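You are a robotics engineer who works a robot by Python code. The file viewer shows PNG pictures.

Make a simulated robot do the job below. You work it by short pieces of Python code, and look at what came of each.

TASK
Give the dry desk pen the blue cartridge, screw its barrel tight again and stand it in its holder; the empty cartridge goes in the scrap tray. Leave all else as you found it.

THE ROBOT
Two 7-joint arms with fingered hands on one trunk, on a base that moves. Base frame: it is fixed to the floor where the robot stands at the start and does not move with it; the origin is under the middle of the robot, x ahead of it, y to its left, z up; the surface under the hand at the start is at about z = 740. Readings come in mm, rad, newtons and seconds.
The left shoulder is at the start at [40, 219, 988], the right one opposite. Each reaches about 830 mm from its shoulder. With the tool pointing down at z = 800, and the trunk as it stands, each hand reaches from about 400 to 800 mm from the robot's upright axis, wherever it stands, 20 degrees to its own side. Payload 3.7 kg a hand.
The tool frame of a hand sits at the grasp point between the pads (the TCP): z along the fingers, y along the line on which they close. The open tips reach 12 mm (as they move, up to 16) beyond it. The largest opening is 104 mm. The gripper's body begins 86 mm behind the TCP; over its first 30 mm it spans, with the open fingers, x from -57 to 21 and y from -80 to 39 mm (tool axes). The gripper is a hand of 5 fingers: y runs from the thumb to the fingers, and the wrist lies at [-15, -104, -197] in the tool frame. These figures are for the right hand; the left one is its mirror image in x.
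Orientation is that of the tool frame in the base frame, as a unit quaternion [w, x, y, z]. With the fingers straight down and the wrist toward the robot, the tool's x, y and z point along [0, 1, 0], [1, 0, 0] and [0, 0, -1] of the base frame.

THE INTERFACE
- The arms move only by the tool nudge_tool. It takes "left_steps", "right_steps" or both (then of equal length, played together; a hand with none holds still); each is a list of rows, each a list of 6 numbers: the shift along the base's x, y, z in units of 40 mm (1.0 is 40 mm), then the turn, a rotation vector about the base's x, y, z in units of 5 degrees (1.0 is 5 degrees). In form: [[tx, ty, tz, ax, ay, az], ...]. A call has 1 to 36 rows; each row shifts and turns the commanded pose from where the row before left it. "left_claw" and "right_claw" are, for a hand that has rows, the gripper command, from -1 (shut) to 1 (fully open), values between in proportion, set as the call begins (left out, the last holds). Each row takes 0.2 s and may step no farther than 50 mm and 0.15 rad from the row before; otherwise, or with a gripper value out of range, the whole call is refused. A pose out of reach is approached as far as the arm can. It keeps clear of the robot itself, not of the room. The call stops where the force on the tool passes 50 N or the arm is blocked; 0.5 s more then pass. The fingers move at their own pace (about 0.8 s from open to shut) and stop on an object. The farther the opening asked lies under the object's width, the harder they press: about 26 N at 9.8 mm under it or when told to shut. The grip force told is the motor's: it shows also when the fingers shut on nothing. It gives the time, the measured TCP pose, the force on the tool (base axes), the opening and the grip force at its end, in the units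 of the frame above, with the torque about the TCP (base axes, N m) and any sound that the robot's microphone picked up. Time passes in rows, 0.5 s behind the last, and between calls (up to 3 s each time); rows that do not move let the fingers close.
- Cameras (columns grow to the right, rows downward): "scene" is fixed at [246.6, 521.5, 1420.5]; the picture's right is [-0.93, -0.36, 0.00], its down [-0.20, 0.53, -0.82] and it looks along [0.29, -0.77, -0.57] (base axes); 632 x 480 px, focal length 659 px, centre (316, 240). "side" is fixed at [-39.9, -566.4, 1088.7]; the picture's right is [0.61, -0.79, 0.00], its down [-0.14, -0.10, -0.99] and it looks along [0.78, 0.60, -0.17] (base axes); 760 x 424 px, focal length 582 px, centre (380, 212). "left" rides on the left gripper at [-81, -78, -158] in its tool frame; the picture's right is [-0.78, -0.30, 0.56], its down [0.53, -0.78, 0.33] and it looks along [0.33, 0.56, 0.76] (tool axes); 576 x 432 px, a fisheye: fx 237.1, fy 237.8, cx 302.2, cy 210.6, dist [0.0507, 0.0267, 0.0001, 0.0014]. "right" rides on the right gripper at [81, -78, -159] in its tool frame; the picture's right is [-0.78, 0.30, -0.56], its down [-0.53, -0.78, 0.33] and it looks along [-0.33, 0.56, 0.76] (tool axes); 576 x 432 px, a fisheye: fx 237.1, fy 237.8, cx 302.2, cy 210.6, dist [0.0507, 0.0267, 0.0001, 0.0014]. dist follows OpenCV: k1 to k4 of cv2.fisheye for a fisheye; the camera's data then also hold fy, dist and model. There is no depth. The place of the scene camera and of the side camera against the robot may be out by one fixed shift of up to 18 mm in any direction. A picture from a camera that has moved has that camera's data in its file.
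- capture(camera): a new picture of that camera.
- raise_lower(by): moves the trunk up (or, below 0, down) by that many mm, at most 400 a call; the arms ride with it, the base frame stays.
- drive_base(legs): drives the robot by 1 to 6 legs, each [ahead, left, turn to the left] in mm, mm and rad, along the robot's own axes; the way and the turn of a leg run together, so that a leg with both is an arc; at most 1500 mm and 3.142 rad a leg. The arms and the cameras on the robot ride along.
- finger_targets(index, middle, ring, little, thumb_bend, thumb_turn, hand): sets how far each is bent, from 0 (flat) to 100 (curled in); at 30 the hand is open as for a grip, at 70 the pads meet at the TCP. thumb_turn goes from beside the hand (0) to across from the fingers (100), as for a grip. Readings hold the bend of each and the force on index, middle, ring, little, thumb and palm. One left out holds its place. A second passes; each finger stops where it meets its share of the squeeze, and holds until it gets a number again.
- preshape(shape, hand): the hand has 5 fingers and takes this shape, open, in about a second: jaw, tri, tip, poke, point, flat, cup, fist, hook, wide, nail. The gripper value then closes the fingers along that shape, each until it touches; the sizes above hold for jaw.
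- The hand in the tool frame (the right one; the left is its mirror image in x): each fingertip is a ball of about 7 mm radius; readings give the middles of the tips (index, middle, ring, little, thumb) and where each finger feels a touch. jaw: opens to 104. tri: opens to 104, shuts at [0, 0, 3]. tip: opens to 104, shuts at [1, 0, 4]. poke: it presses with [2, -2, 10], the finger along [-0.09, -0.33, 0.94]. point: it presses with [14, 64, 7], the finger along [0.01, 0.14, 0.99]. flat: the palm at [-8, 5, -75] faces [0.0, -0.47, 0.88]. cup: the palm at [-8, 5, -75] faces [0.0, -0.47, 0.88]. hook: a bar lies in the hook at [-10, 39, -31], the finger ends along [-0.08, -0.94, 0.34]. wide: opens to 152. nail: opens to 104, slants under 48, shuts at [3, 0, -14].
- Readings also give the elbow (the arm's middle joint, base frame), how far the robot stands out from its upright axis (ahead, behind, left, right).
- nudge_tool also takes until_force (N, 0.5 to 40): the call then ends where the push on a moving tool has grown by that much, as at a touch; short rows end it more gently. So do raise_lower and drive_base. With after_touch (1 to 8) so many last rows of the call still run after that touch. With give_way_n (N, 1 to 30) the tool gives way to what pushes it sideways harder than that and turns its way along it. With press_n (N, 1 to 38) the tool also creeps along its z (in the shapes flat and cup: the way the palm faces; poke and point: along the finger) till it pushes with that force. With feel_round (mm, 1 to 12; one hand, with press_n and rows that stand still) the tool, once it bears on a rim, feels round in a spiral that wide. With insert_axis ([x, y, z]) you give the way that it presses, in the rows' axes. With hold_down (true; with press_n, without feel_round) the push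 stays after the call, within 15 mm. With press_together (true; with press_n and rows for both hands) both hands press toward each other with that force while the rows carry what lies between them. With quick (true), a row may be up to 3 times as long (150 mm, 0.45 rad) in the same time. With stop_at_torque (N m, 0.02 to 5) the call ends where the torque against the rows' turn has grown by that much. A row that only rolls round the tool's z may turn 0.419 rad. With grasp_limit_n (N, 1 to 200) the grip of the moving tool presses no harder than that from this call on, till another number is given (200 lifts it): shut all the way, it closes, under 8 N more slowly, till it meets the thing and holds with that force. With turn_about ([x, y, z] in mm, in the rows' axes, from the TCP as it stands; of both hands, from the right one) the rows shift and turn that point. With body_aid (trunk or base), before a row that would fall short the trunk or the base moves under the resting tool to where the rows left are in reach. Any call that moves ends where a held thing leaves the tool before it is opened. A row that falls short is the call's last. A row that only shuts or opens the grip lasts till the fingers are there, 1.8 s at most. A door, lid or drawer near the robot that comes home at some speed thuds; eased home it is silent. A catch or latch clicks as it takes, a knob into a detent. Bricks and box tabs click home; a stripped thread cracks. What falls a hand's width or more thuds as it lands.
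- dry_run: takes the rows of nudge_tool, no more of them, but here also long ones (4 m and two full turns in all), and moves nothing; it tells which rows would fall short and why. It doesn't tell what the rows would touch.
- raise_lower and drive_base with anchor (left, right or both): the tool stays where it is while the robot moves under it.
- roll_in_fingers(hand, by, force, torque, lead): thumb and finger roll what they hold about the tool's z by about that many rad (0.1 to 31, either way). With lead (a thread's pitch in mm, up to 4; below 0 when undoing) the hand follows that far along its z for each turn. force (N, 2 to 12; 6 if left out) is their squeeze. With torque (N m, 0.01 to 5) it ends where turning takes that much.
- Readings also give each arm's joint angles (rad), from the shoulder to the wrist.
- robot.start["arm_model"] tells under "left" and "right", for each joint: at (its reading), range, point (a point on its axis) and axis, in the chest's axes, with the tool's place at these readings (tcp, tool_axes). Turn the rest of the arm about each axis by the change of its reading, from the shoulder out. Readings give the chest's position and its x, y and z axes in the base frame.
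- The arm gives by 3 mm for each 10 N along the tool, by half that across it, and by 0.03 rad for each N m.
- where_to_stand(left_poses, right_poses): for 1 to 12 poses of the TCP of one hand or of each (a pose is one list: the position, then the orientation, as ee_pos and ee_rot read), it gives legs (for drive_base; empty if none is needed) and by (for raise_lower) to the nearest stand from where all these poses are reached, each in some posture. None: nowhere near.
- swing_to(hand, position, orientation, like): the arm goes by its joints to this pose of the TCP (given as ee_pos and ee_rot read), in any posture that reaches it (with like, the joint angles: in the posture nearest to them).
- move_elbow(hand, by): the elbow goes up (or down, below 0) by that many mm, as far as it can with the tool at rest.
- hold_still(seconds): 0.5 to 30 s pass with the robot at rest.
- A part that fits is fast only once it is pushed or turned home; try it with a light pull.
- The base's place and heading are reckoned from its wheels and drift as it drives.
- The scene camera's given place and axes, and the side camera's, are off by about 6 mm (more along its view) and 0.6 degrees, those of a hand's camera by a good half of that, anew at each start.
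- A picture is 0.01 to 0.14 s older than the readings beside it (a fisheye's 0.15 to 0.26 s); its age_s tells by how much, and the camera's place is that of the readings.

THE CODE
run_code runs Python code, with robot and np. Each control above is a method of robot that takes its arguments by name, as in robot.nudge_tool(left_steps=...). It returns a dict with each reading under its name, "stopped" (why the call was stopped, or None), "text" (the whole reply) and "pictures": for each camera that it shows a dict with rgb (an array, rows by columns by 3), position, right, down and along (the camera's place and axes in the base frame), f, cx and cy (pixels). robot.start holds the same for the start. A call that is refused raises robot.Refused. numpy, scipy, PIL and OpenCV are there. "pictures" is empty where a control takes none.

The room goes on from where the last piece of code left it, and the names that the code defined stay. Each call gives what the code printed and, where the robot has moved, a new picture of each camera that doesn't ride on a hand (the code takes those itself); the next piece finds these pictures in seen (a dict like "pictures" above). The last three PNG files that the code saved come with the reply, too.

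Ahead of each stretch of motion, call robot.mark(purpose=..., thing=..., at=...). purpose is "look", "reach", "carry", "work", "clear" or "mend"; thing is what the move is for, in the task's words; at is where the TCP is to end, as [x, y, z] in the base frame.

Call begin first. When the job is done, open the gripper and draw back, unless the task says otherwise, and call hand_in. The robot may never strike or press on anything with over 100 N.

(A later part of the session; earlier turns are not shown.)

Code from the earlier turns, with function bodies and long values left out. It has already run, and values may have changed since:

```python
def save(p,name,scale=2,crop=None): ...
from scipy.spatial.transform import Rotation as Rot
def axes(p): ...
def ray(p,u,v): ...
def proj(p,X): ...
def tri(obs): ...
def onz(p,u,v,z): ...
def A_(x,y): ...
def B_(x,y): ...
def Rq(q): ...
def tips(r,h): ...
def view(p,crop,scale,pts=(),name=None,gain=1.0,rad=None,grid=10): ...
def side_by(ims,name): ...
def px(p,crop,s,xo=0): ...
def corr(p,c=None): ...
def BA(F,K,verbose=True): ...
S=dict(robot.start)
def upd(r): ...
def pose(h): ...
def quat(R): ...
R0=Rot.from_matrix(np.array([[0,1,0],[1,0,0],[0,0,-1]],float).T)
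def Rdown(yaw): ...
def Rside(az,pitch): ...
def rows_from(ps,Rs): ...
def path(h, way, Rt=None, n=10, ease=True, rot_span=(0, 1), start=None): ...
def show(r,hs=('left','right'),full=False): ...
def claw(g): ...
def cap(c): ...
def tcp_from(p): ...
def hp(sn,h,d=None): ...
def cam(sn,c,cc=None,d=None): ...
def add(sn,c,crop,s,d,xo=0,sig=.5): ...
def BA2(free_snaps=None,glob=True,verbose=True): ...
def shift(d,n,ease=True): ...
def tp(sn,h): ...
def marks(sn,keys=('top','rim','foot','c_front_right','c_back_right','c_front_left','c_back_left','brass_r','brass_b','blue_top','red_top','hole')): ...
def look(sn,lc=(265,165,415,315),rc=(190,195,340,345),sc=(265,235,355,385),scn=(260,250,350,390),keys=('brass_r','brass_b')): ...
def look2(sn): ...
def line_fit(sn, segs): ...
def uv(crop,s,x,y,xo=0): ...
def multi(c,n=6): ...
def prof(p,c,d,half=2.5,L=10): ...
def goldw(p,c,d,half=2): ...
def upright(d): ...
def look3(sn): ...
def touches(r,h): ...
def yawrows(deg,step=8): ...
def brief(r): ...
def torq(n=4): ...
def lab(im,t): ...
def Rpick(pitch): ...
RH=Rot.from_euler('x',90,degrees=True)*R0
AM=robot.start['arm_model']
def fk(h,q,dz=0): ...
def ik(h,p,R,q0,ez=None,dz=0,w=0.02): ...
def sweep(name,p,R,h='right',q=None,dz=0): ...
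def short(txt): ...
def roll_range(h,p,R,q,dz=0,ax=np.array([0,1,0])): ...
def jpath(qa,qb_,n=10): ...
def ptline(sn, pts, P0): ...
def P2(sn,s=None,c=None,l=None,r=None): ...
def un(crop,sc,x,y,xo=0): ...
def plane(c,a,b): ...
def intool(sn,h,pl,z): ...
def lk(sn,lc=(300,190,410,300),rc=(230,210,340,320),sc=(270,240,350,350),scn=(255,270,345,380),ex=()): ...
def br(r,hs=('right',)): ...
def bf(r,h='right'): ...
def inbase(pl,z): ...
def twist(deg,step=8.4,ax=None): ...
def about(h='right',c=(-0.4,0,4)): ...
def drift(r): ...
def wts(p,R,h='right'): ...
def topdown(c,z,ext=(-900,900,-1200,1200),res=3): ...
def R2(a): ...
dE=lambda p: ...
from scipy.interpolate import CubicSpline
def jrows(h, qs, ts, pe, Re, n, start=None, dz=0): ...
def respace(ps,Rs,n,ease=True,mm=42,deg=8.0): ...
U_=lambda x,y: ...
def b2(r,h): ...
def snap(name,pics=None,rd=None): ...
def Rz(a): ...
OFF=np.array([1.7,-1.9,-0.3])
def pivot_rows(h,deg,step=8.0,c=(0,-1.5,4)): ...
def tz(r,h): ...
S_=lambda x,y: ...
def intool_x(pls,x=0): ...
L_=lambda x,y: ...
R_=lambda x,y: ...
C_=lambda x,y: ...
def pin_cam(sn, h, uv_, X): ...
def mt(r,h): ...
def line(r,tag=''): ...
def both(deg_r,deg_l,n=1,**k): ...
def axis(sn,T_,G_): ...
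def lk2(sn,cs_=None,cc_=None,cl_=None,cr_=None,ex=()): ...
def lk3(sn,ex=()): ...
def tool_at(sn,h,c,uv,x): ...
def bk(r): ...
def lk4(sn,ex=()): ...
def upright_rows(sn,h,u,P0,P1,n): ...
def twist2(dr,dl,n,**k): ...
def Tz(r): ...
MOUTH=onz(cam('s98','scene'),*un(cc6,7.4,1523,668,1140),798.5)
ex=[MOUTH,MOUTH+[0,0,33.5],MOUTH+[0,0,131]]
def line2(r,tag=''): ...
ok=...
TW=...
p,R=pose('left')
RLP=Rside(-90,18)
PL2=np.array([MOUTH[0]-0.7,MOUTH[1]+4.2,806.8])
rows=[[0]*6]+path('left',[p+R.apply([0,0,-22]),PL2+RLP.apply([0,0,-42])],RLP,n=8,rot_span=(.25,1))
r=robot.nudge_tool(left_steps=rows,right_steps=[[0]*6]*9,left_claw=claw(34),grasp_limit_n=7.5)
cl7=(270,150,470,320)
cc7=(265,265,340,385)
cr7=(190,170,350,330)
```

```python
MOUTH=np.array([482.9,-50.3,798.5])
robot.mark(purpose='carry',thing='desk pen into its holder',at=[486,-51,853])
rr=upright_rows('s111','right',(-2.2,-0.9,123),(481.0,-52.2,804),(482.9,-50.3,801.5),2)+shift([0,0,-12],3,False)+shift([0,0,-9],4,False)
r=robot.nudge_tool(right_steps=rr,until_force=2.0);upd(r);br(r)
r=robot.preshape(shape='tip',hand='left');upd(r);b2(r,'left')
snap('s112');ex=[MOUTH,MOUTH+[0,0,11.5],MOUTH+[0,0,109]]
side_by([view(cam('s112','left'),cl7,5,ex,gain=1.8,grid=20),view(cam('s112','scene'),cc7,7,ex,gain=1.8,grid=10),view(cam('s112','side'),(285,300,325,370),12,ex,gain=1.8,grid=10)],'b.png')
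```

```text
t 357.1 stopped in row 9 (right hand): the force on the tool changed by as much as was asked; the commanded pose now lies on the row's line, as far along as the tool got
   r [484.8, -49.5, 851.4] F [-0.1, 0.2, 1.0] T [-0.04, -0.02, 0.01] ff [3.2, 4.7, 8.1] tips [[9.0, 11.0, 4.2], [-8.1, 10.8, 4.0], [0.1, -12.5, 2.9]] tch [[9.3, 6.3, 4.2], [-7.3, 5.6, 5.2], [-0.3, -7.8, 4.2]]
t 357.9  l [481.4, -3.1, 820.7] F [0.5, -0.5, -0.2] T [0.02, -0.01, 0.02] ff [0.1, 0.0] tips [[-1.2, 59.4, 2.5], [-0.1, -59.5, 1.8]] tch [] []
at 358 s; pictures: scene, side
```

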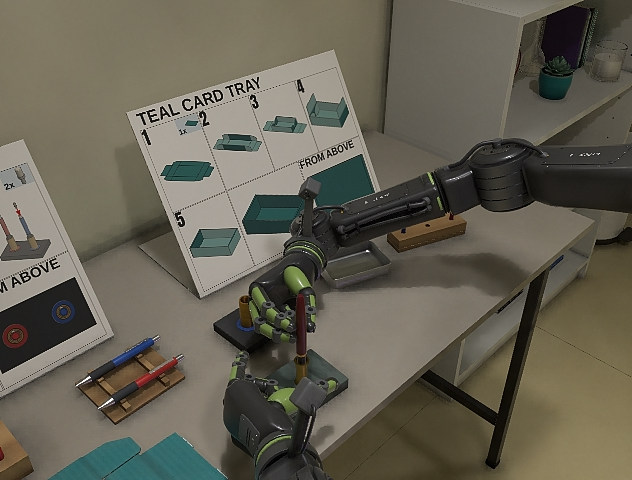

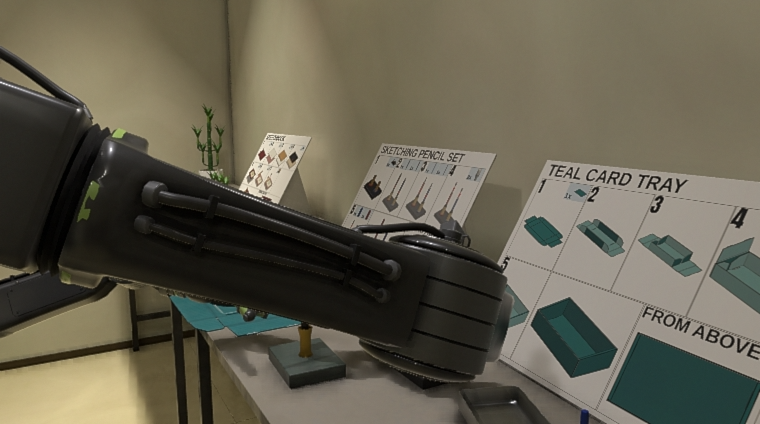

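View /workdir/runs/start0/b.png

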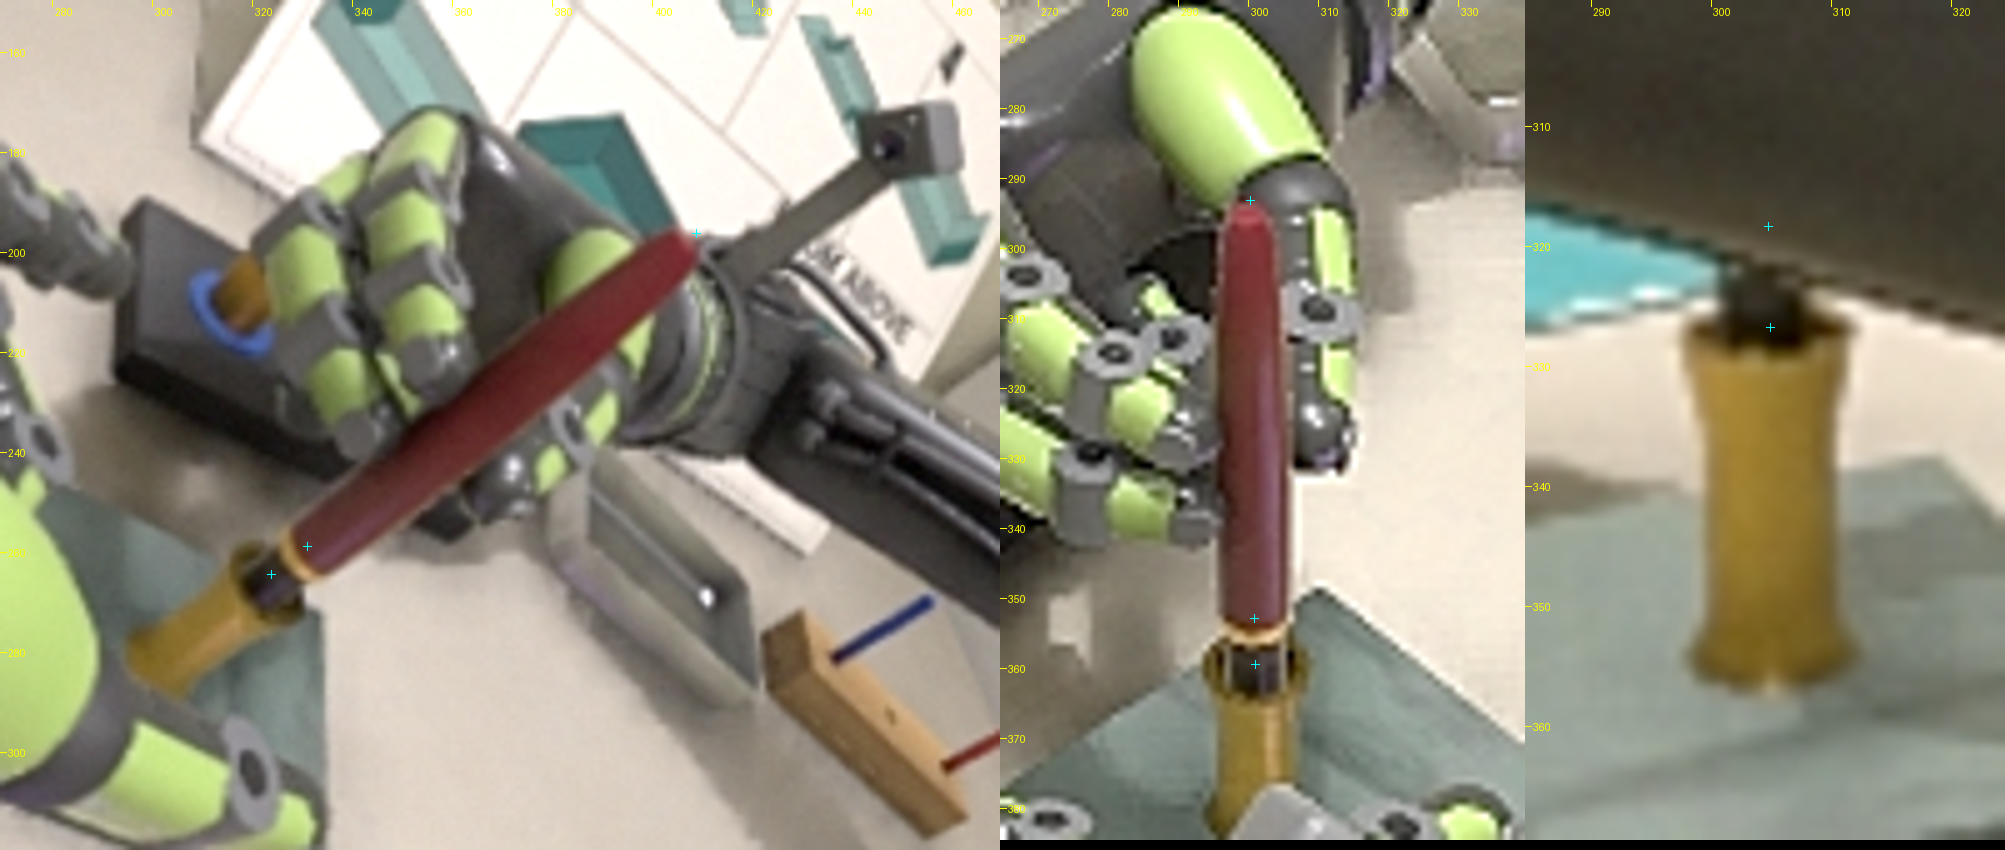

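```python
print(S['right_joint angles'],S['right_elbow'],S['chest position'],S['trunk travel left (down, up)'])
print(np.round(R0.as_matrix(),2))
p,R=pose('right');print(np.round(R.as_matrix(),2))
# yaw of the down-pointing pose that is nearest to the present one
best=min(range(-180,180,5),key=lambda a:(Rdown(a)*R.inv()).magnitude());print(best,np.degrees((Rdown(best)*R.inv()).magnitude()))
PT=np.array([MOUTH[0],MOUTH[1],880.])-OFF
q=np.array(S['right_joint angles'])
from scipy.spatial.transform import Slerp
sl=Slerp([0,1],Rot.concatenate([R,Rdown(best)]))
for s in np.linspace(0,1,6):
    q,e,el=ik('right',p+(PT+[0,0,40]-p)*s,sl(s),q);print(round(s,1),q.round(2),round(e,1),el.round(0))
q1=q.copy()
for dirn in(1,-1):
    q=q1.copy()
    for a in range(best,best+dirn*230,dirn*20):
        q,e,el=ik('right',PT,Rdown(a),q);print(a,q.round(2),round(e,1),el.round(0))
        if e>3:break
```

```text
[1.127, 0.543, -1.517, 0.965, -0.103, 1.267, 2.775] [291.1, -365.0, 944.7] [-0.9, 3.1, 1064.1] [-302.0, 170.0]
[[ 0.  1.  0.]
 [ 1.  0.  0.]
 [ 0.  0. -1.]]
[[ 0.01  0.72 -0.69]
 [ 0.    0.69  0.72]
 [ 1.   -0.01  0.  ]]
45 90.22542877926446
0.0 [ 1.13  0.54 -1.52  0.95 -0.1   1.27  2.77] 0.0 [ 291. -362.  944.]
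0.2 [ 1.29  0.64 -1.59  1.17 -0.29  1.08  2.79] 0.0 [ 291. -390.  989.]
0.4 [ 1.47  0.7  -1.68  1.37 -0.51  0.91  2.88] 0.0 [ 289. -406. 1038.]
0.6 [ 1.74  0.71 -1.89  1.56 -0.71  0.74  3.  ] 0.0 [ 286. -408. 1102.]
0.8 [ 2.17  0.54 -2.34  1.73 -0.64  0.47  3.  ] 0.0 [ 274. -368. 1210.]
1.0 [ 2.42  0.31 -2.57  1.83 -0.61  0.3   3.  ] 11.2 [ 250. -304. 1282.]
45 [ 2.31  0.32 -2.57  1.81 -0.68  0.24  3.  ] 17.2 [ 272. -307. 1258.]
45 [ 2.31  0.32 -2.57  1.81 -0.68  0.24  3.  ] 17.2 [ 272. -307. 1258.]
at 358 s; pictures: none, as the robot has not moved
```

```python
lo,hi=np.array(AM['right']['range']).T
qn=np.array(S['right_joint angles'])
rng=np.random.default_rng(1)
PT=np.array([MOUTH[0],MOUTH[1],895.])-OFF
for yaw in(-20,0,20,40):
    sol=[]
    for k in range(25):
        q0=np.clip(qn+rng.normal(0,0.8,7),lo+.05,hi-.05)
        q,e,el=ik('right',PT,Rdown(yaw),q0)
        if e<0.5: sol.append((np.abs(q-qn).max(),np.linalg.norm(q-qn),q.round(2),el.round(0),np.minimum(q-lo,hi-q).min().round(2)))
    sol.sort(key=lambda x:x[1])
    print('yaw',yaw)
    for s in sol[:7]:print('  ',round(s[1],2),s[2],s[3],s[4])
```

```text
yaw -20
   3.38 [ 2.28  0.15 -2.29  1.89  1.46 -1.08  2.01] [ 285. -249. 1260.] 0.28
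   3.39 [ 2.29  0.14 -2.31  1.89  1.48 -1.06  2.01] [ 282. -245. 1264.] 0.26
   3.39 [ 2.31  0.12 -2.32  1.89  1.49 -1.04  2.02] [ 280. -242. 1267.] 0.24
   3.39 [ 2.31  0.12 -2.33  1.89  1.49 -1.03  2.02] [ 279. -240. 1268.] 0.24
   3.39 [ 2.33  0.11 -2.34  1.89  1.51 -1.01  2.02] [ 277. -236. 1272.] 0.22
   3.39 [ 2.33  0.1  -2.35  1.89  1.51 -1.    2.02] [ 276. -234. 1273.] 0.21
   3.39 [ 2.33  0.1  -2.36  1.89  1.51 -1.    2.02] [ 275. -234. 1274.] 0.21
yaw 0
   3.27 [ 2.32  0.23 -2.36  1.96  1.35 -0.83  1.77] [ 274. -275. 1268.] 0.21
   3.28 [ 2.41  0.14 -2.47  1.96  1.4  -0.69  1.81] [ 259. -247. 1289.] 0.1
   3.28 [ 2.27  0.28 -2.29  1.96  1.31 -0.9   1.75] [ 282. -290. 1253.] 0.28
   3.36 [ 1.88  0.47 -1.83  1.96  1.13 -1.31  1.58] [ 314. -345. 1149.] 0.55
   3.39 [ 1.78  0.49 -1.72  1.96  1.08 -1.4   1.53] [ 319. -350. 1122.] 0.55
yaw 20
   3.28 [ 2.19  0.44 -2.23  1.97  1.28 -0.76  1.34] [ 282. -337. 1226.] 0.34
   3.52 [ 1.51  0.59 -1.41  1.97  1.03 -1.37  1.03] [ 309. -378. 1052.] 0.55
   3.65 [ 1.33  0.55 -1.19  1.97  0.94 -1.51  0.94] [ 309. -367. 1004.] 0.5
yaw 40
   3.24 [ 0.74 -0.07 -0.25  1.91 -2.73  2.    3.  ] [ 265. -189.  846.] 0.0
   3.24 [ 0.74 -0.07 -0.25  1.91 -2.73  2.    3.  ] [ 265. -189.  846.] 0.0
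   3.24 [ 0.74 -0.07 -0.25  1.91 -2.73  2.    3.  ] [ 265. -189.  846.] 0.0
   3.24 [ 0.74 -0.07 -0.25  1.91 -2.73  2.    3.  ] [ 265. -189.  846.] 0.0
   3.24 [ 0.74 -0.07 -0.25  1.91 -2.73  2.    3.  ] [ 265. -189.  846.] 0.0
   5.18 [-1.09  2.57  1.05  1.91  1.45 -0.69  0.73] [ 284. -375. 1185.] 0.0
at 358 s; pictures: none, as the robot has not moved
```

```python
p,R=pose('right');qn=np.array(S['right_joint angles'])
YA=15
PA=np.array([MOUTH[0],MOUTH[1],945.])-OFF
q3,e,el=ik('right',PA,Rdown(YA),np.array([1.55,0.6,-1.45,1.97,1.03,-1.3,1.1]),ez=1080);print(q3.round(2),e,el)
q1,e,el=ik('right',p+R.apply([0,0,-30])+[0,0,12],R,qn);print(q1.round(2),e)
q2,e,el=ik('right',np.array([470,-115,945.]),Rot.from_rotvec([-np.radians(25),0,0])*Rz(-5)*RH,np.array([1.3,0.8,-1.5,2.0,0.2,-0.2,2.4]));print(q2.round(2),e,el)
def hand_pts(p_,R_,h='right'):
    s=1 if h=='right' else -1
    L=[(8,25,4),(-9,25,4),(0,-25,3),(8,40,-38),(-26,20,-25),(-26,-15,-30),(-45,10,-45),(0,-45,-45),(-58,0,-90),(20,30,-80),(81,-78,-159),(-15,-104,-197)]
    return p_+R_.apply(np.array(L)*[s,1,1])
def chk(ps,Rs,pen=(482.9,-50.3),top=908):
    o=[]
    for a,b in zip(ps,Rs):
        H=hand_pts(a+OFF,b);dz=np.maximum(0,H[:,2]-top);dd=np.sqrt((H[:,0]-pen[0])**2+(H[:,1]-pen[1])**2+dz**2)
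        o.append((a.round(0).tolist(),int(dd.min()),int(H[:,2].min()),int(H[:,0].max()),int(H[:,1].max())))
    return o
for qs,ts in[([qn,q1,q2,q3],[0,.12,.55,1]),([qn,q1,(q1+q3)/2+[0,0.25,0,0.25,0,0,0],q3],[0,.12,.55,1])]:
    rows,ps,Rs=jrows('right',qs,ts,PA,Rdown(YA),26)
    print(np.abs(np.array(rows)[:,:3]).max()*40,np.linalg.norm(np.array(rows)[:,3:],axis=1).max()*5)
    for o in chk(ps,Rs)[::2]:print(o)
    print(robot.dry_run(right_steps=rows)['text'][:200])
```

```text
[ 1.61  0.56 -1.36  1.94  1.11 -1.49  1.1 ] 7.795013141151816e-07 [ 314.78959865 -368.17750007 1080.00068601]
[ 1.16  0.5  -1.51  0.8  -0.1   1.39  2.8 ] 1.569517313892738e-06
[ 1.57  1.23 -1.77  2.15  0.78 -0.2   1.98] 0.00010672607951970719 [ 158.57188362 -509.03772458 1060.77947476]
28.20742135393118 9.196581948113183
([485.0, -50.0, 852.0], 23, 792, 563, -31)
([492.0, -57.0, 852.0], 25, 793, 571, -38)
([503.0, -68.0, 858.0], 34, 799, 582, -49)
([519.0, -80.0, 880.0], 48, 823, 594, -62)
([537.0, -91.0, 921.0], 63, 867, 602, -76)
([544.0, -104.0, 964.0], 86, 913, 591, -94)
([523.0, -113.0, 974.0], 89, 933, 563, -108)
([471.0, -115.0, 945.0], 75, 922, 508, -111)
([428.0, -117.0, 911.0], 68, 900, 468, -112)
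([419.0, -121.0, 895.0], 73, 886, 461, -114)
([437.0, -116.0, 899.0], 59, 892, 478, -94)
([460.0, -96.0, 915.0], 35, 910, 499, -54)
([475.0, -70.0, 933.0], 28, 928, 514, -18)
([481.0, -48.0, 945.0], 42, 941, 519, 7)
every row is in reach
right fingertips at the last pose, as now bent (base frame): [[490.0, -38.0, 942.0], [494.0, -55.0, 942.0], [484.0, -75.0, 1012.0], [486.0, -87.0, 1016.0], [469.0, -53.0, 943.0]]
25.310089005351642 8.667487651310266
([485.0, -50.0, 852.0], 23, 792, 563, -31)
([492.0, -59.0, 853.0], 27, 794, 571, -40)
([502.0, -69.0, 859.0], 36, 800, 581, -50)
([522.0, -72.0, 876.0], 42, 819, 597, -54)
([553.0, -65.0, 911.0], 55, 858, 617, -49)
([588.0, -53.0, 959.0], 94, 913, 635, -43)
([612.0, -45.0, 1002.0], 130, 964, 647, -39)
([613.0, -40.0, 1014.0], 134, 994, 641, -36)
([596.0, -37.0, 1001.0], 119, 990, 624, -32)
([572.0, -36.0, 981.0], 93, 970, 600, -28)
([545.0, -36.0, 963.0], 62, 954, 577, -27)
([520.0, -39.0, 952.0], 40, 945, 554, -18)
([498.0, -44.0, 947.0], 34, 941, 534, -1)
([481.0, -48.0, 945.0], 42, 941, 519, 7)
every row is in reach
right fingertips at the last pose, as now bent (base frame): [[490.0, -38.0, 941.0], [494.0, -55.0, 941.0], [484.0, -75.0, 1011.0], [486.0, -87.0, 1015.0], [469.0, -53.0, 942.0]]
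at 358 s; pictures: scene, side
```

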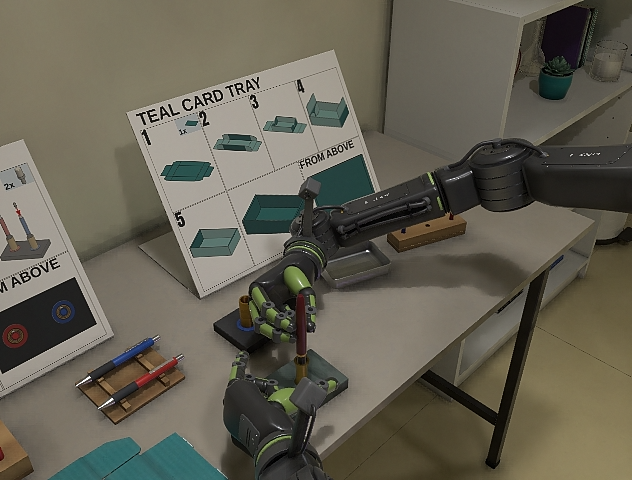

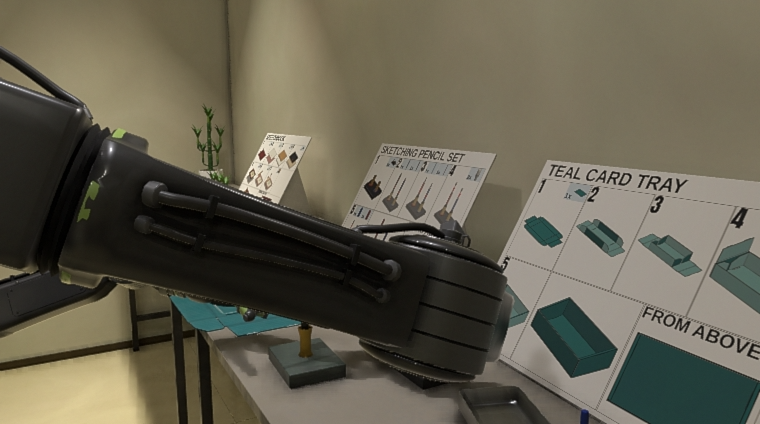

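```python
N=40
Rs_=[fk('right',qn+(q3-qn)*s)[1] for s in np.linspace(0,1,N+1)]
r0=(R*Rs_[0].inv()).as_rotvec();r1=(Rdown(YA)*Rs_[-1].inv()).as_rotvec()
Rs_=[Rot.from_rotvec(r0*(1-s)+r1*s)*x for s,x in zip(np.linspace(0,1,N+1),Rs_)]
back=R.apply([0,0,-1])
cs_=CubicSpline([0,.1,.3,.6,1],[p,p+back*10+[0,0,30],p+back*22+[0,0,85],PA+[8,-18,15],PA],bc_type='natural')
ss=np.linspace(0,1,61);ps=cs_(ss)
sl=Slerp(np.linspace(0,1,N+1),Rot.concatenate(Rs_));Rs=[sl(np.clip((s-.05)/.95,0,1)) for s in ss]
rows,P_,RR=respace(ps,Rs,21,mm=25,deg=8)
print(np.linalg.norm(np.array(rows)[:,:3],axis=1).max()*40,np.linalg.norm(np.array(rows)[:,3:],axis=1).max()*5)
q=qn.copy()
for i,(o,a) in enumerate(zip(chk(P_,[RR[i] for i in range(len(P_))]),P_)):
    q,e,el=ik('right',a,RR[i],q)
    if i%2==0 or i==len(P_)-1:print(o,q.round(2),round(e,1),el.round(0))
print(robot.dry_run(right_steps=rows)['text'][:200])
```

```text
15.581542634375582 7.810042855532631
([485.0, -50.0, 852.0], 23, 792, 563, -31) [ 1.13  0.54 -1.52  0.95 -0.1   1.27  2.77] 0.0 [ 291. -362.  944.]
([489.0, -54.0, 868.0], 23, 809, 567, -35) [ 1.15  0.56 -1.51  0.99 -0.1   1.26  2.79] 0.0 [ 291. -369.  952.]
([494.0, -59.0, 892.0], 23, 839, 560, -43) [ 1.11  0.71 -1.42  1.24 -0.06  1.    2.66] 0.0 [ 264. -408.  954.]
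([499.0, -64.0, 922.0], 22, 876, 547, -53) [ 1.03  0.85 -1.29  1.51 -0.01  0.68  2.5 ] 0.0 [ 230. -441.  953.]
([499.0, -67.0, 947.0], 35, 909, 537, -60) [ 0.94  0.96 -1.18  1.8   0.07  0.3   2.31] 0.0 [ 199. -466.  955.]
([494.0, -68.0, 959.0], 44, 937, 524, -63) [ 0.99  1.05 -1.2   2.05  0.06 -0.13  2.26] 0.0 [ 186. -482.  975.]
([488.0, -65.0, 960.0], 46, 949, 515, -60) [ 1.3   1.06 -1.43  2.2   0.34 -0.5   2.03] 0.0 [ 202. -484. 1022.]
([484.0, -61.0, 957.0], 45, 947, 514, -54) [ 1.53  0.97 -1.52  2.22  0.67 -0.78  1.77] 0.0 [ 230. -468. 1058.]
([483.0, -57.0, 953.0], 44, 945, 516, -47) [ 1.7   0.84 -1.58  2.16  0.93 -0.99  1.55] 0.0 [ 260. -440. 1094.]
([482.0, -52.0, 949.0], 42, 943, 518, -19) [ 1.81  0.69 -1.63  2.04  1.12 -1.16  1.34] 0.0 [ 286. -403. 1125.]
([481.0, -49.0, 946.0], 42, 941, 519, 3) [ 1.86  0.59 -1.65  1.96  1.22 -1.26  1.21] 0.0 [ 299. -377. 1140.]
([481.0, -48.0, 945.0], 42, 941, 519, 7) [ 1.86  0.57 -1.66  1.94  1.23 -1.27  1.19] 0.0 [ 302. -372. 1143.]
every row is in reach
right fingertips at the last pose, as now bent (base frame): [[490.0, -38.0, 941.0], [495.0, -55.0, 941.0], [484.0, -75.0, 1011.0], [486.0, -87.0, 1015.0], [469.0, -53.0, 942.0]]
at 358 s; pictures: scene, side
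```

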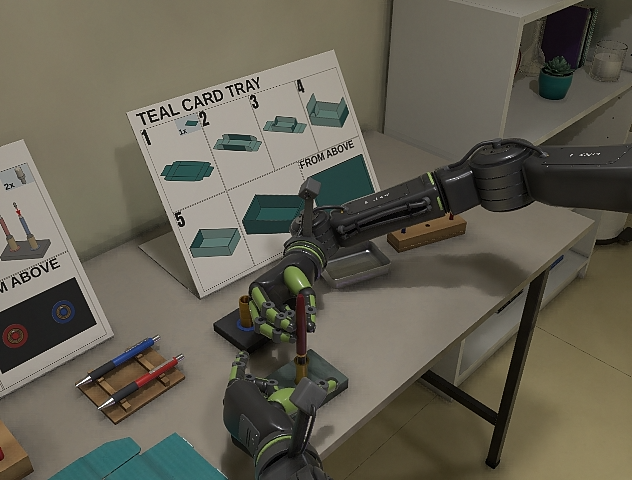

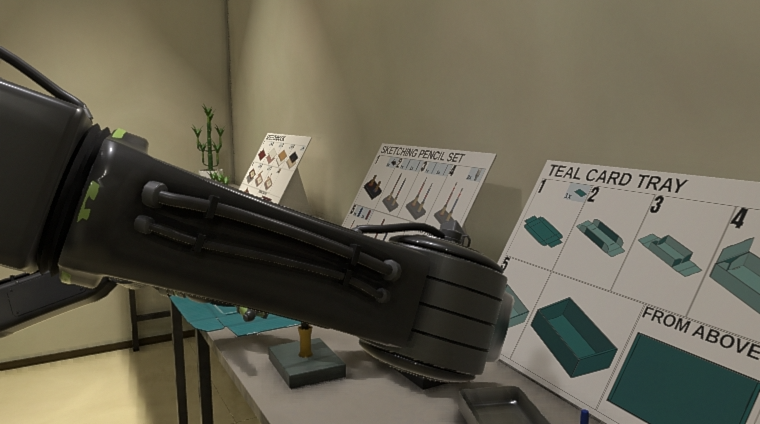

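```python
OFFL=np.array([1.5,-0.2,-0.2])
PL2=np.array([MOUTH[0],MOUTH[1],806.3])-RLP.apply([0,-1,3.6])-OFFL
robot.mark(purpose='reach',thing='desk pen barrel from above; section at the rim',at=[float(x) for x in PA.round()])
rr=[[0]*6]+rows
ll=[[0]*6]*12+path('left',[PL2],RLP,n=10)
r=robot.nudge_tool(right_steps=rr,left_steps=ll,right_claw=claw(40),left_claw=claw(24));upd(r);br(r);b2(r,'left');print(PL2,r['right_joint angles'],r['right_elbow'])
r=robot.preshape(shape='tip',hand='right');upd(r);b2(r,'right')
snap('s113');m=list(tp('s113','left')[[0,4]])+ex
side_by([view(cam('s113','left'),(270,200,360,290),10,m,gain=1.8,grid=10),view(cam('s113','scene'),(270,325,335,390),13.8,m,gain=1.8,grid=10)],'b.png')
side_by([view(cam('s113','side'),(270,230,340,350),8,m,gain=1.8,grid=10),view(cam('s113','right'),(220,200,360,340),6.85,m,gain=1.8,grid=20)],'c.png')
```

```text
t 364.4 
   r [482.5, -50.4, 945.1] F [-0.1, -0.5, 0.3] T [0.02, -0.02, 0.04] ff [0.0, 0.0, 0.1] tips [[8.1, 26.9, 4.6], [-7.1, 26.2, 3.7], [0.5, -28.3, 2.2]] tch []
t 364.4  l [483.4, -46.5, 807.4] F [0.1, 0.5, -0.3] T [0.03, -0.04, 0.05] ff [0.0, 0.0] tips [[0.2, 19.4, 3.8], [0.4, -19.6, 2.8]] tch [] []
[482.4        -46.67619654 807.61246118] [2.051, 0.541, -1.881, 1.946, 1.316, -1.108, 1.248] [288.1, -367.5, 1190.5]
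t 365.3  r [482.5, -50.3, 945.1] F [0.3, -0.5, -0.2] T [-0.03, 0.0, 0.02] ff [0.0, 0.0] tips [[-0.6, 58.7, 2.0], [0.3, -59.1, 2.1]] tch [] []
at 365 s; pictures: scene, side, b.png, c.png
```

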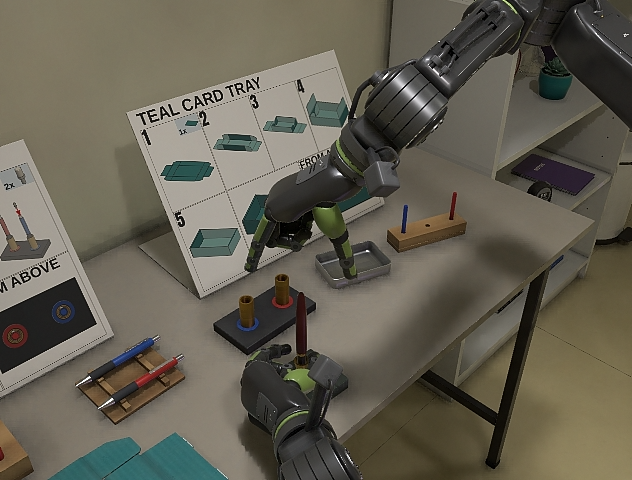

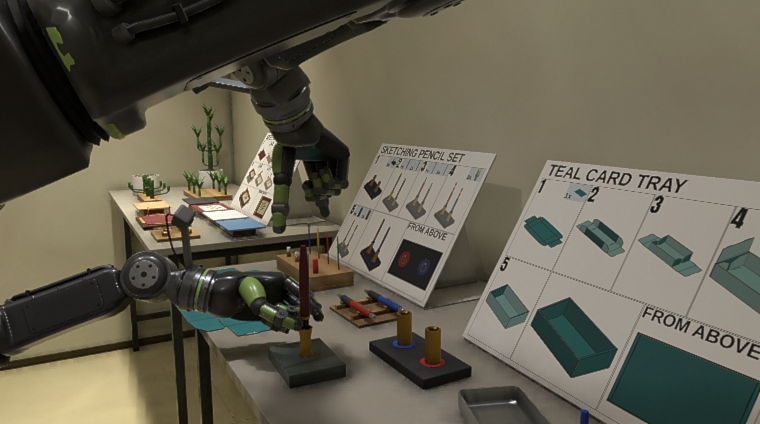

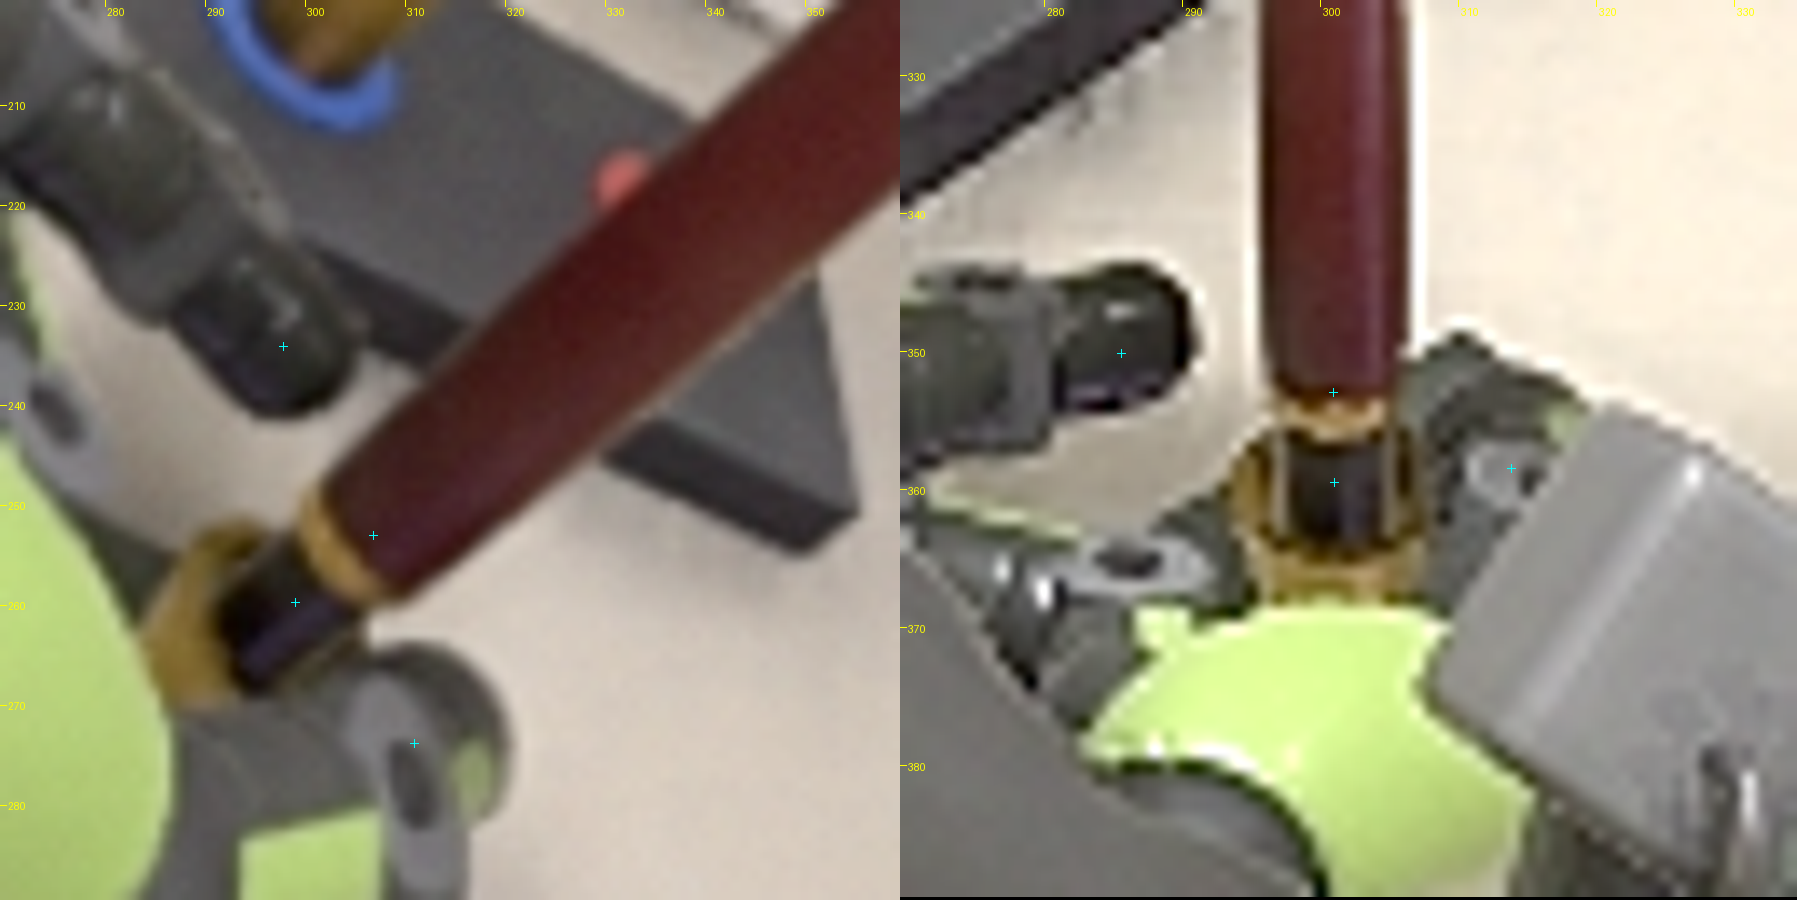

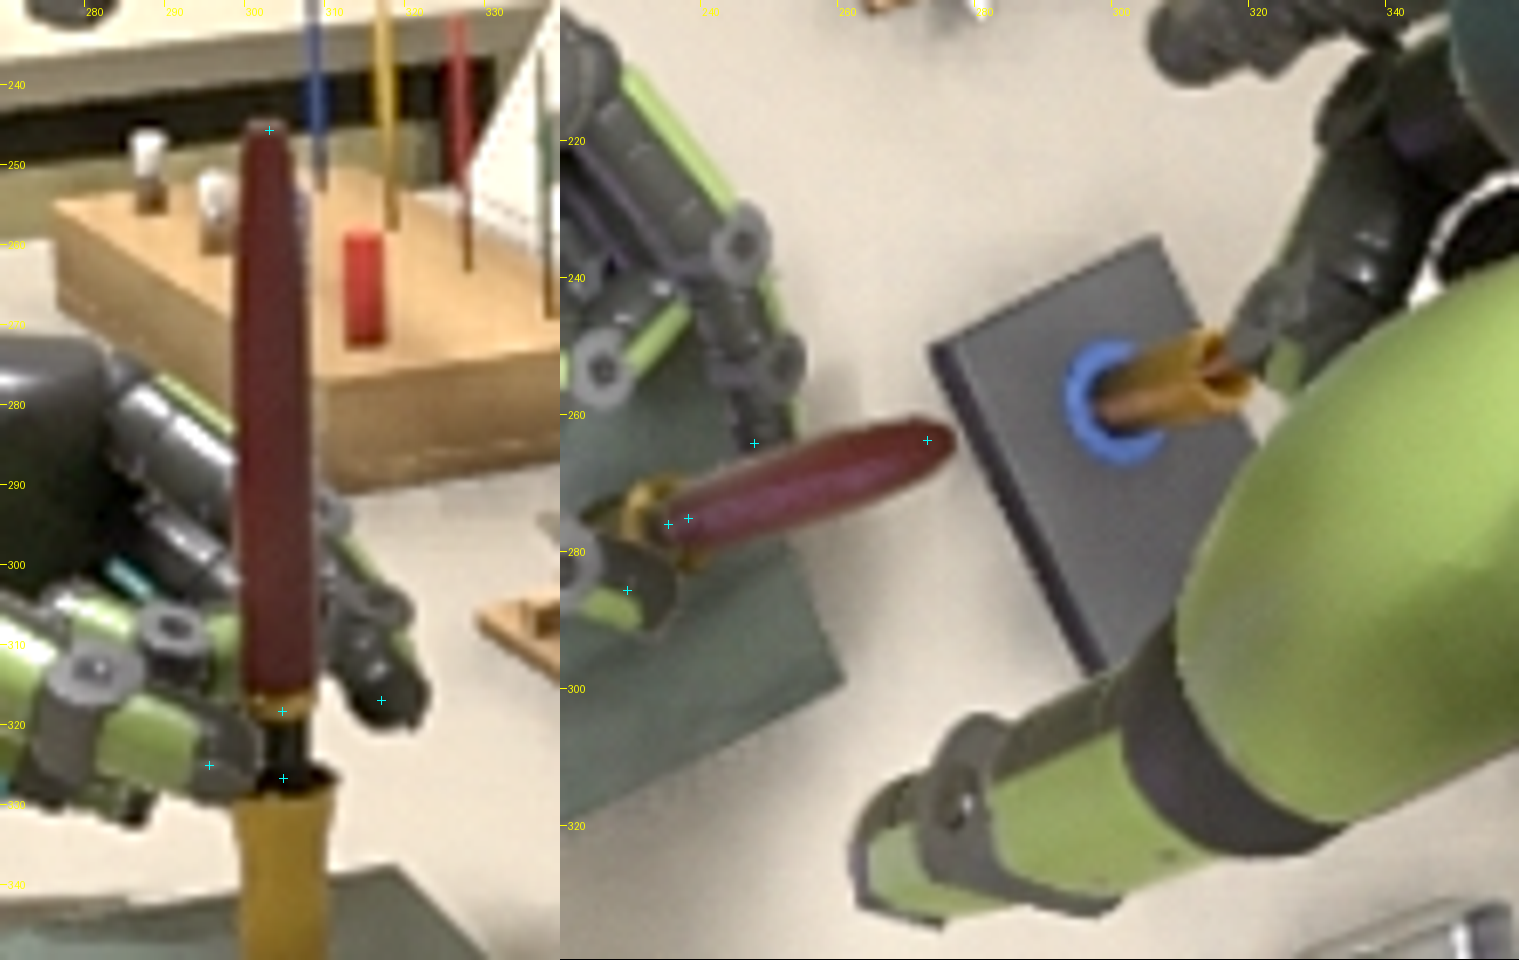

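```python
RD=Rdown(YA)
PTR=np.array([482.7,-50.1,886.5])-RD.apply([0.3,-1.0,3.6])-OFF
robot.mark(purpose='reach',thing='desk pen barrel top',at=[float(x) for x in PTR.round()])
rr=path('right',[PTR+[0,0,25],PTR],RD,n=8)
ll=shift([-1.3,1.5,-0.8],2,False)+[[0]*6]*6
r=robot.nudge_tool(right_steps=rr,left_steps=ll,right_claw=claw(22),left_claw=claw(17));upd(r);b2(r,'right');b2(r,'left')
r=robot.nudge_tool(left_steps=[[0]*6]*2,left_claw=-1,grasp_limit_n=9);upd(r);b2(r,'left')
def lk5(sn):
    snap(sn);m=list(tp(sn,'left')[[0,4]])+list(tp(sn,'right')[[0,4]])+[MOUTH,MOUTH+[0,0,109]]
    side_by([view(cam(sn,'left'),(275,160,425,290),7,m,gain=1.8,grid=20),view(cam(sn,'scene'),(270,270,335,385),7.9,m,gain=1.8,grid=10)],'b.png')
    side_by([view(cam(sn,'side'),(270,215,340,345),7.5,m,gain=1.8,grid=10),view(cam(sn,'right'),(220,200,350,330),7.5,m,gain=1.8,grid=20)],'c.png')
lk5('s114')
```

```text
t 367.6  r [481.4, -48.5, 889.9] F [-0.1, -0.5, -0.3] T [0.0, 0.01, 0.03] ff [0.1, 0.0] tips [[0.7, 15.4, 3.6], [-0.1, -17.7, 3.1]] tch [] []
t 367.6  l [483.2, -46.0, 805.8] F [0.0, 0.2, 0.1] T [-0.01, 0.01, -0.01] ff [0.0, 0.1] tips [[0.1, 14.8, 4.1], [0.2, -16.9, 3.6]] tch [] []
t 369.1  l [483.2, -46.0, 805.7] F [-0.38, 0.03, 0.01] T [0.0, 0.04, 0.0] ff [7.3, 7.8] tips [[-0.8, 10.1, 3.6], [0.0, -11.6, 1.9]] tch [[-0.6, 3.8, 3.3], [0.8, -6.4, 3.1]] []
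at 369 s; pictures: scene, side, b.png, c.png
```

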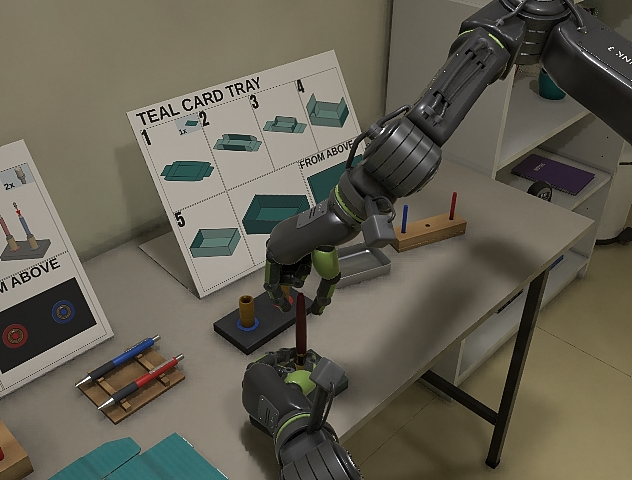

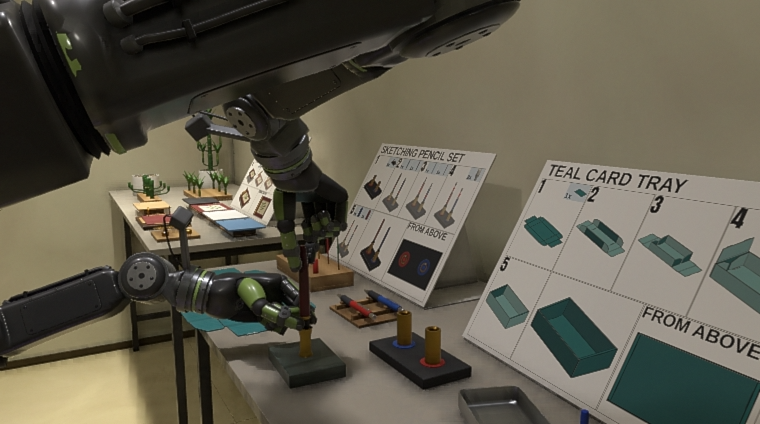

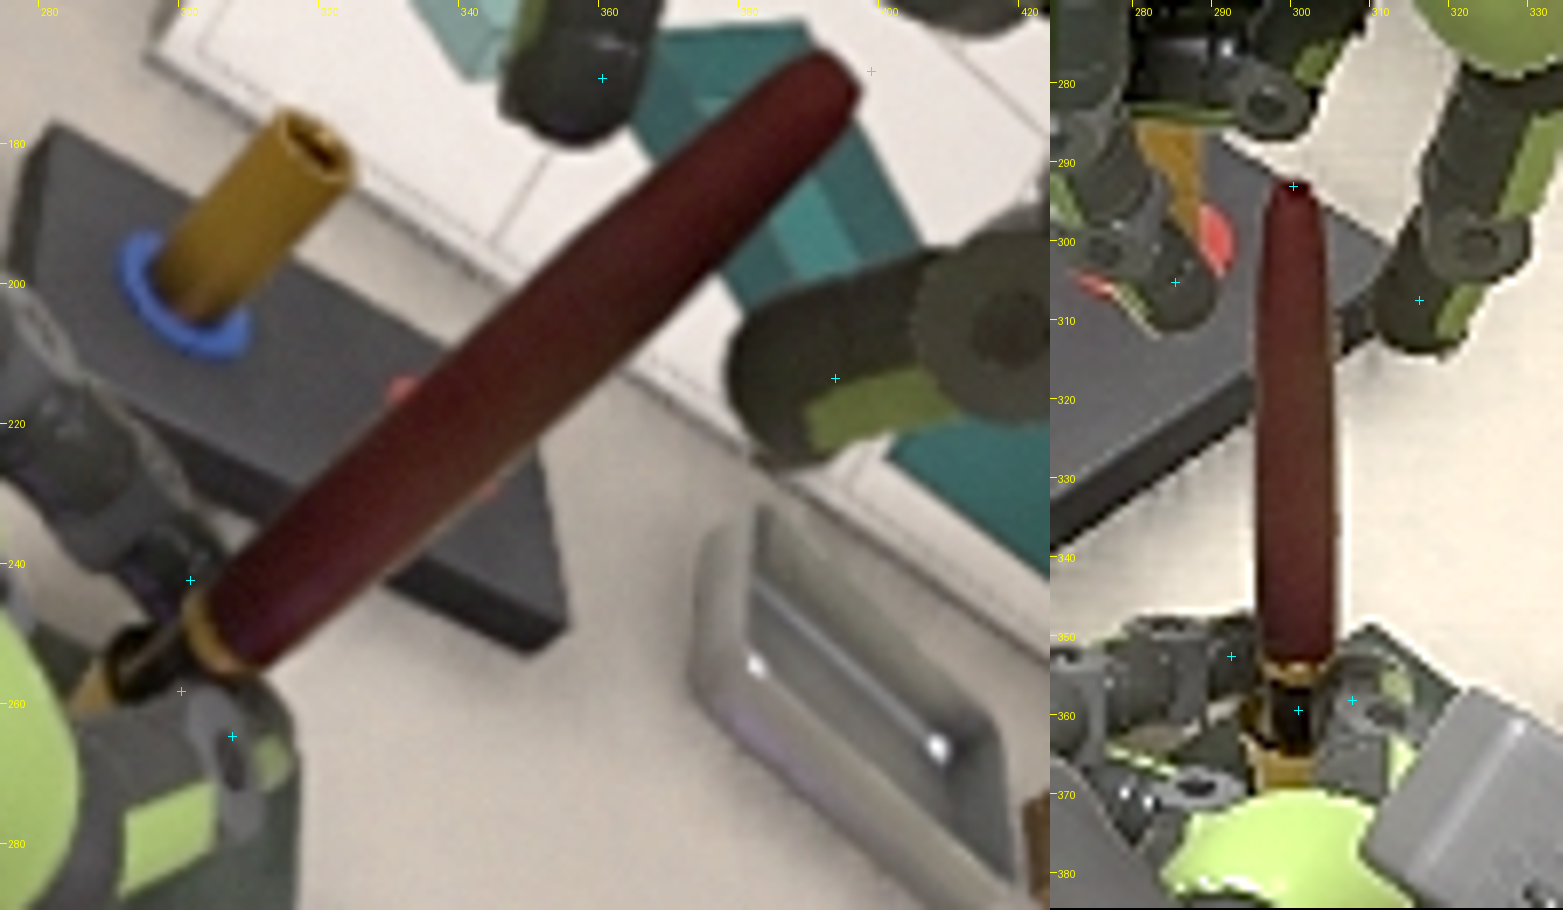

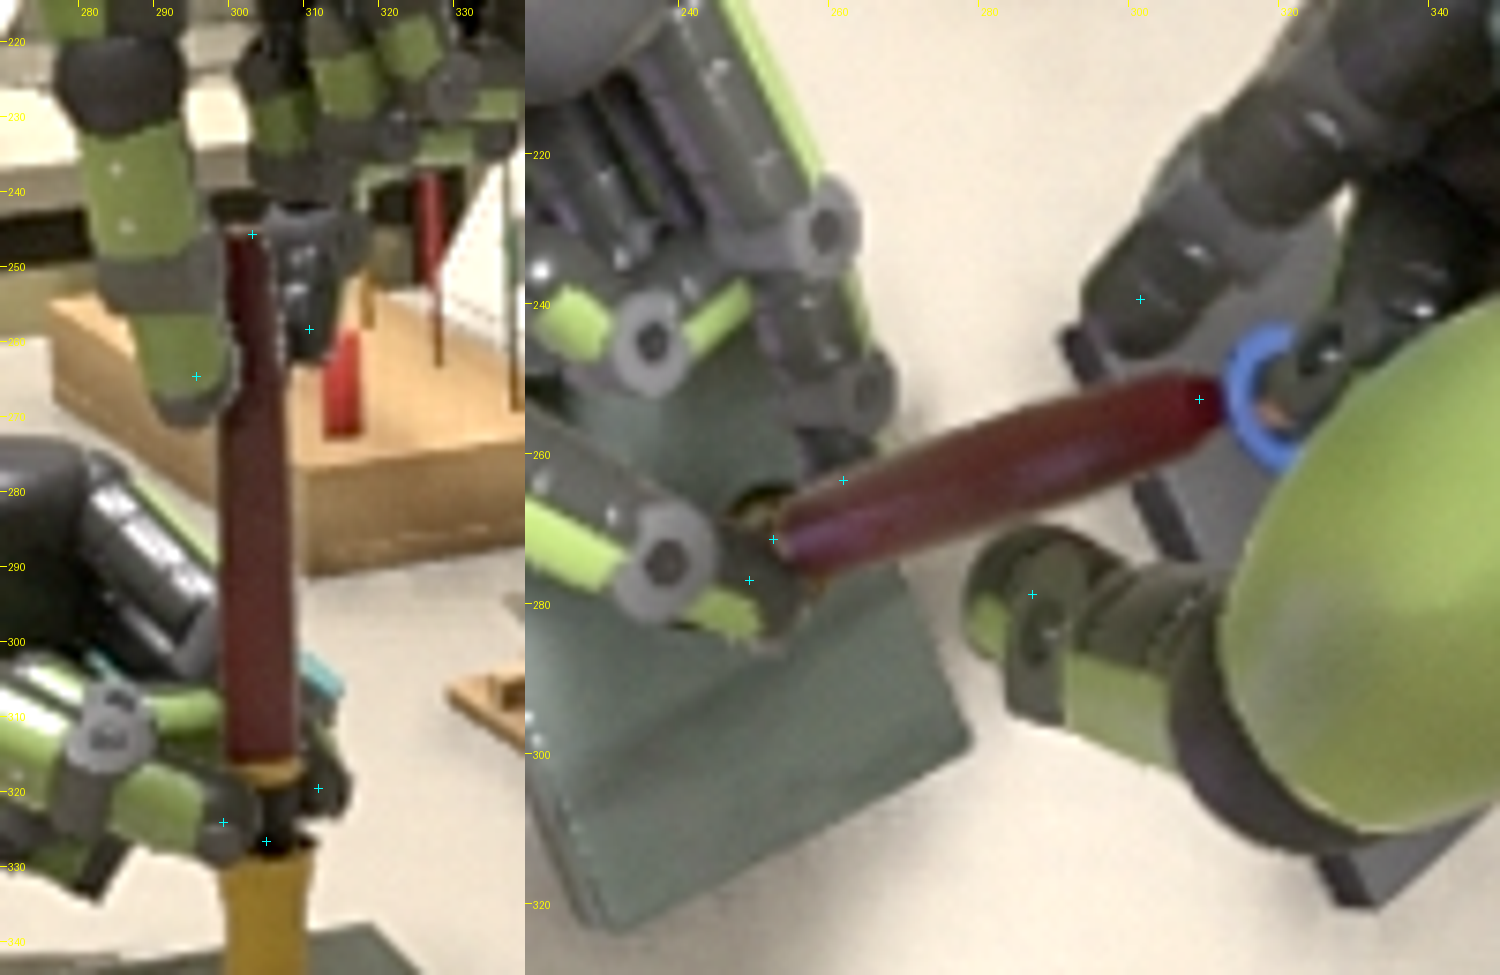

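```python
lk5('s115')
view(cam('s115','scene'),(0,0,632,480),1.6,[],name='a.png',gain=1.3,grid=50)
```

```text
at 369 s; pictures: b.png, c.png, a.png
```

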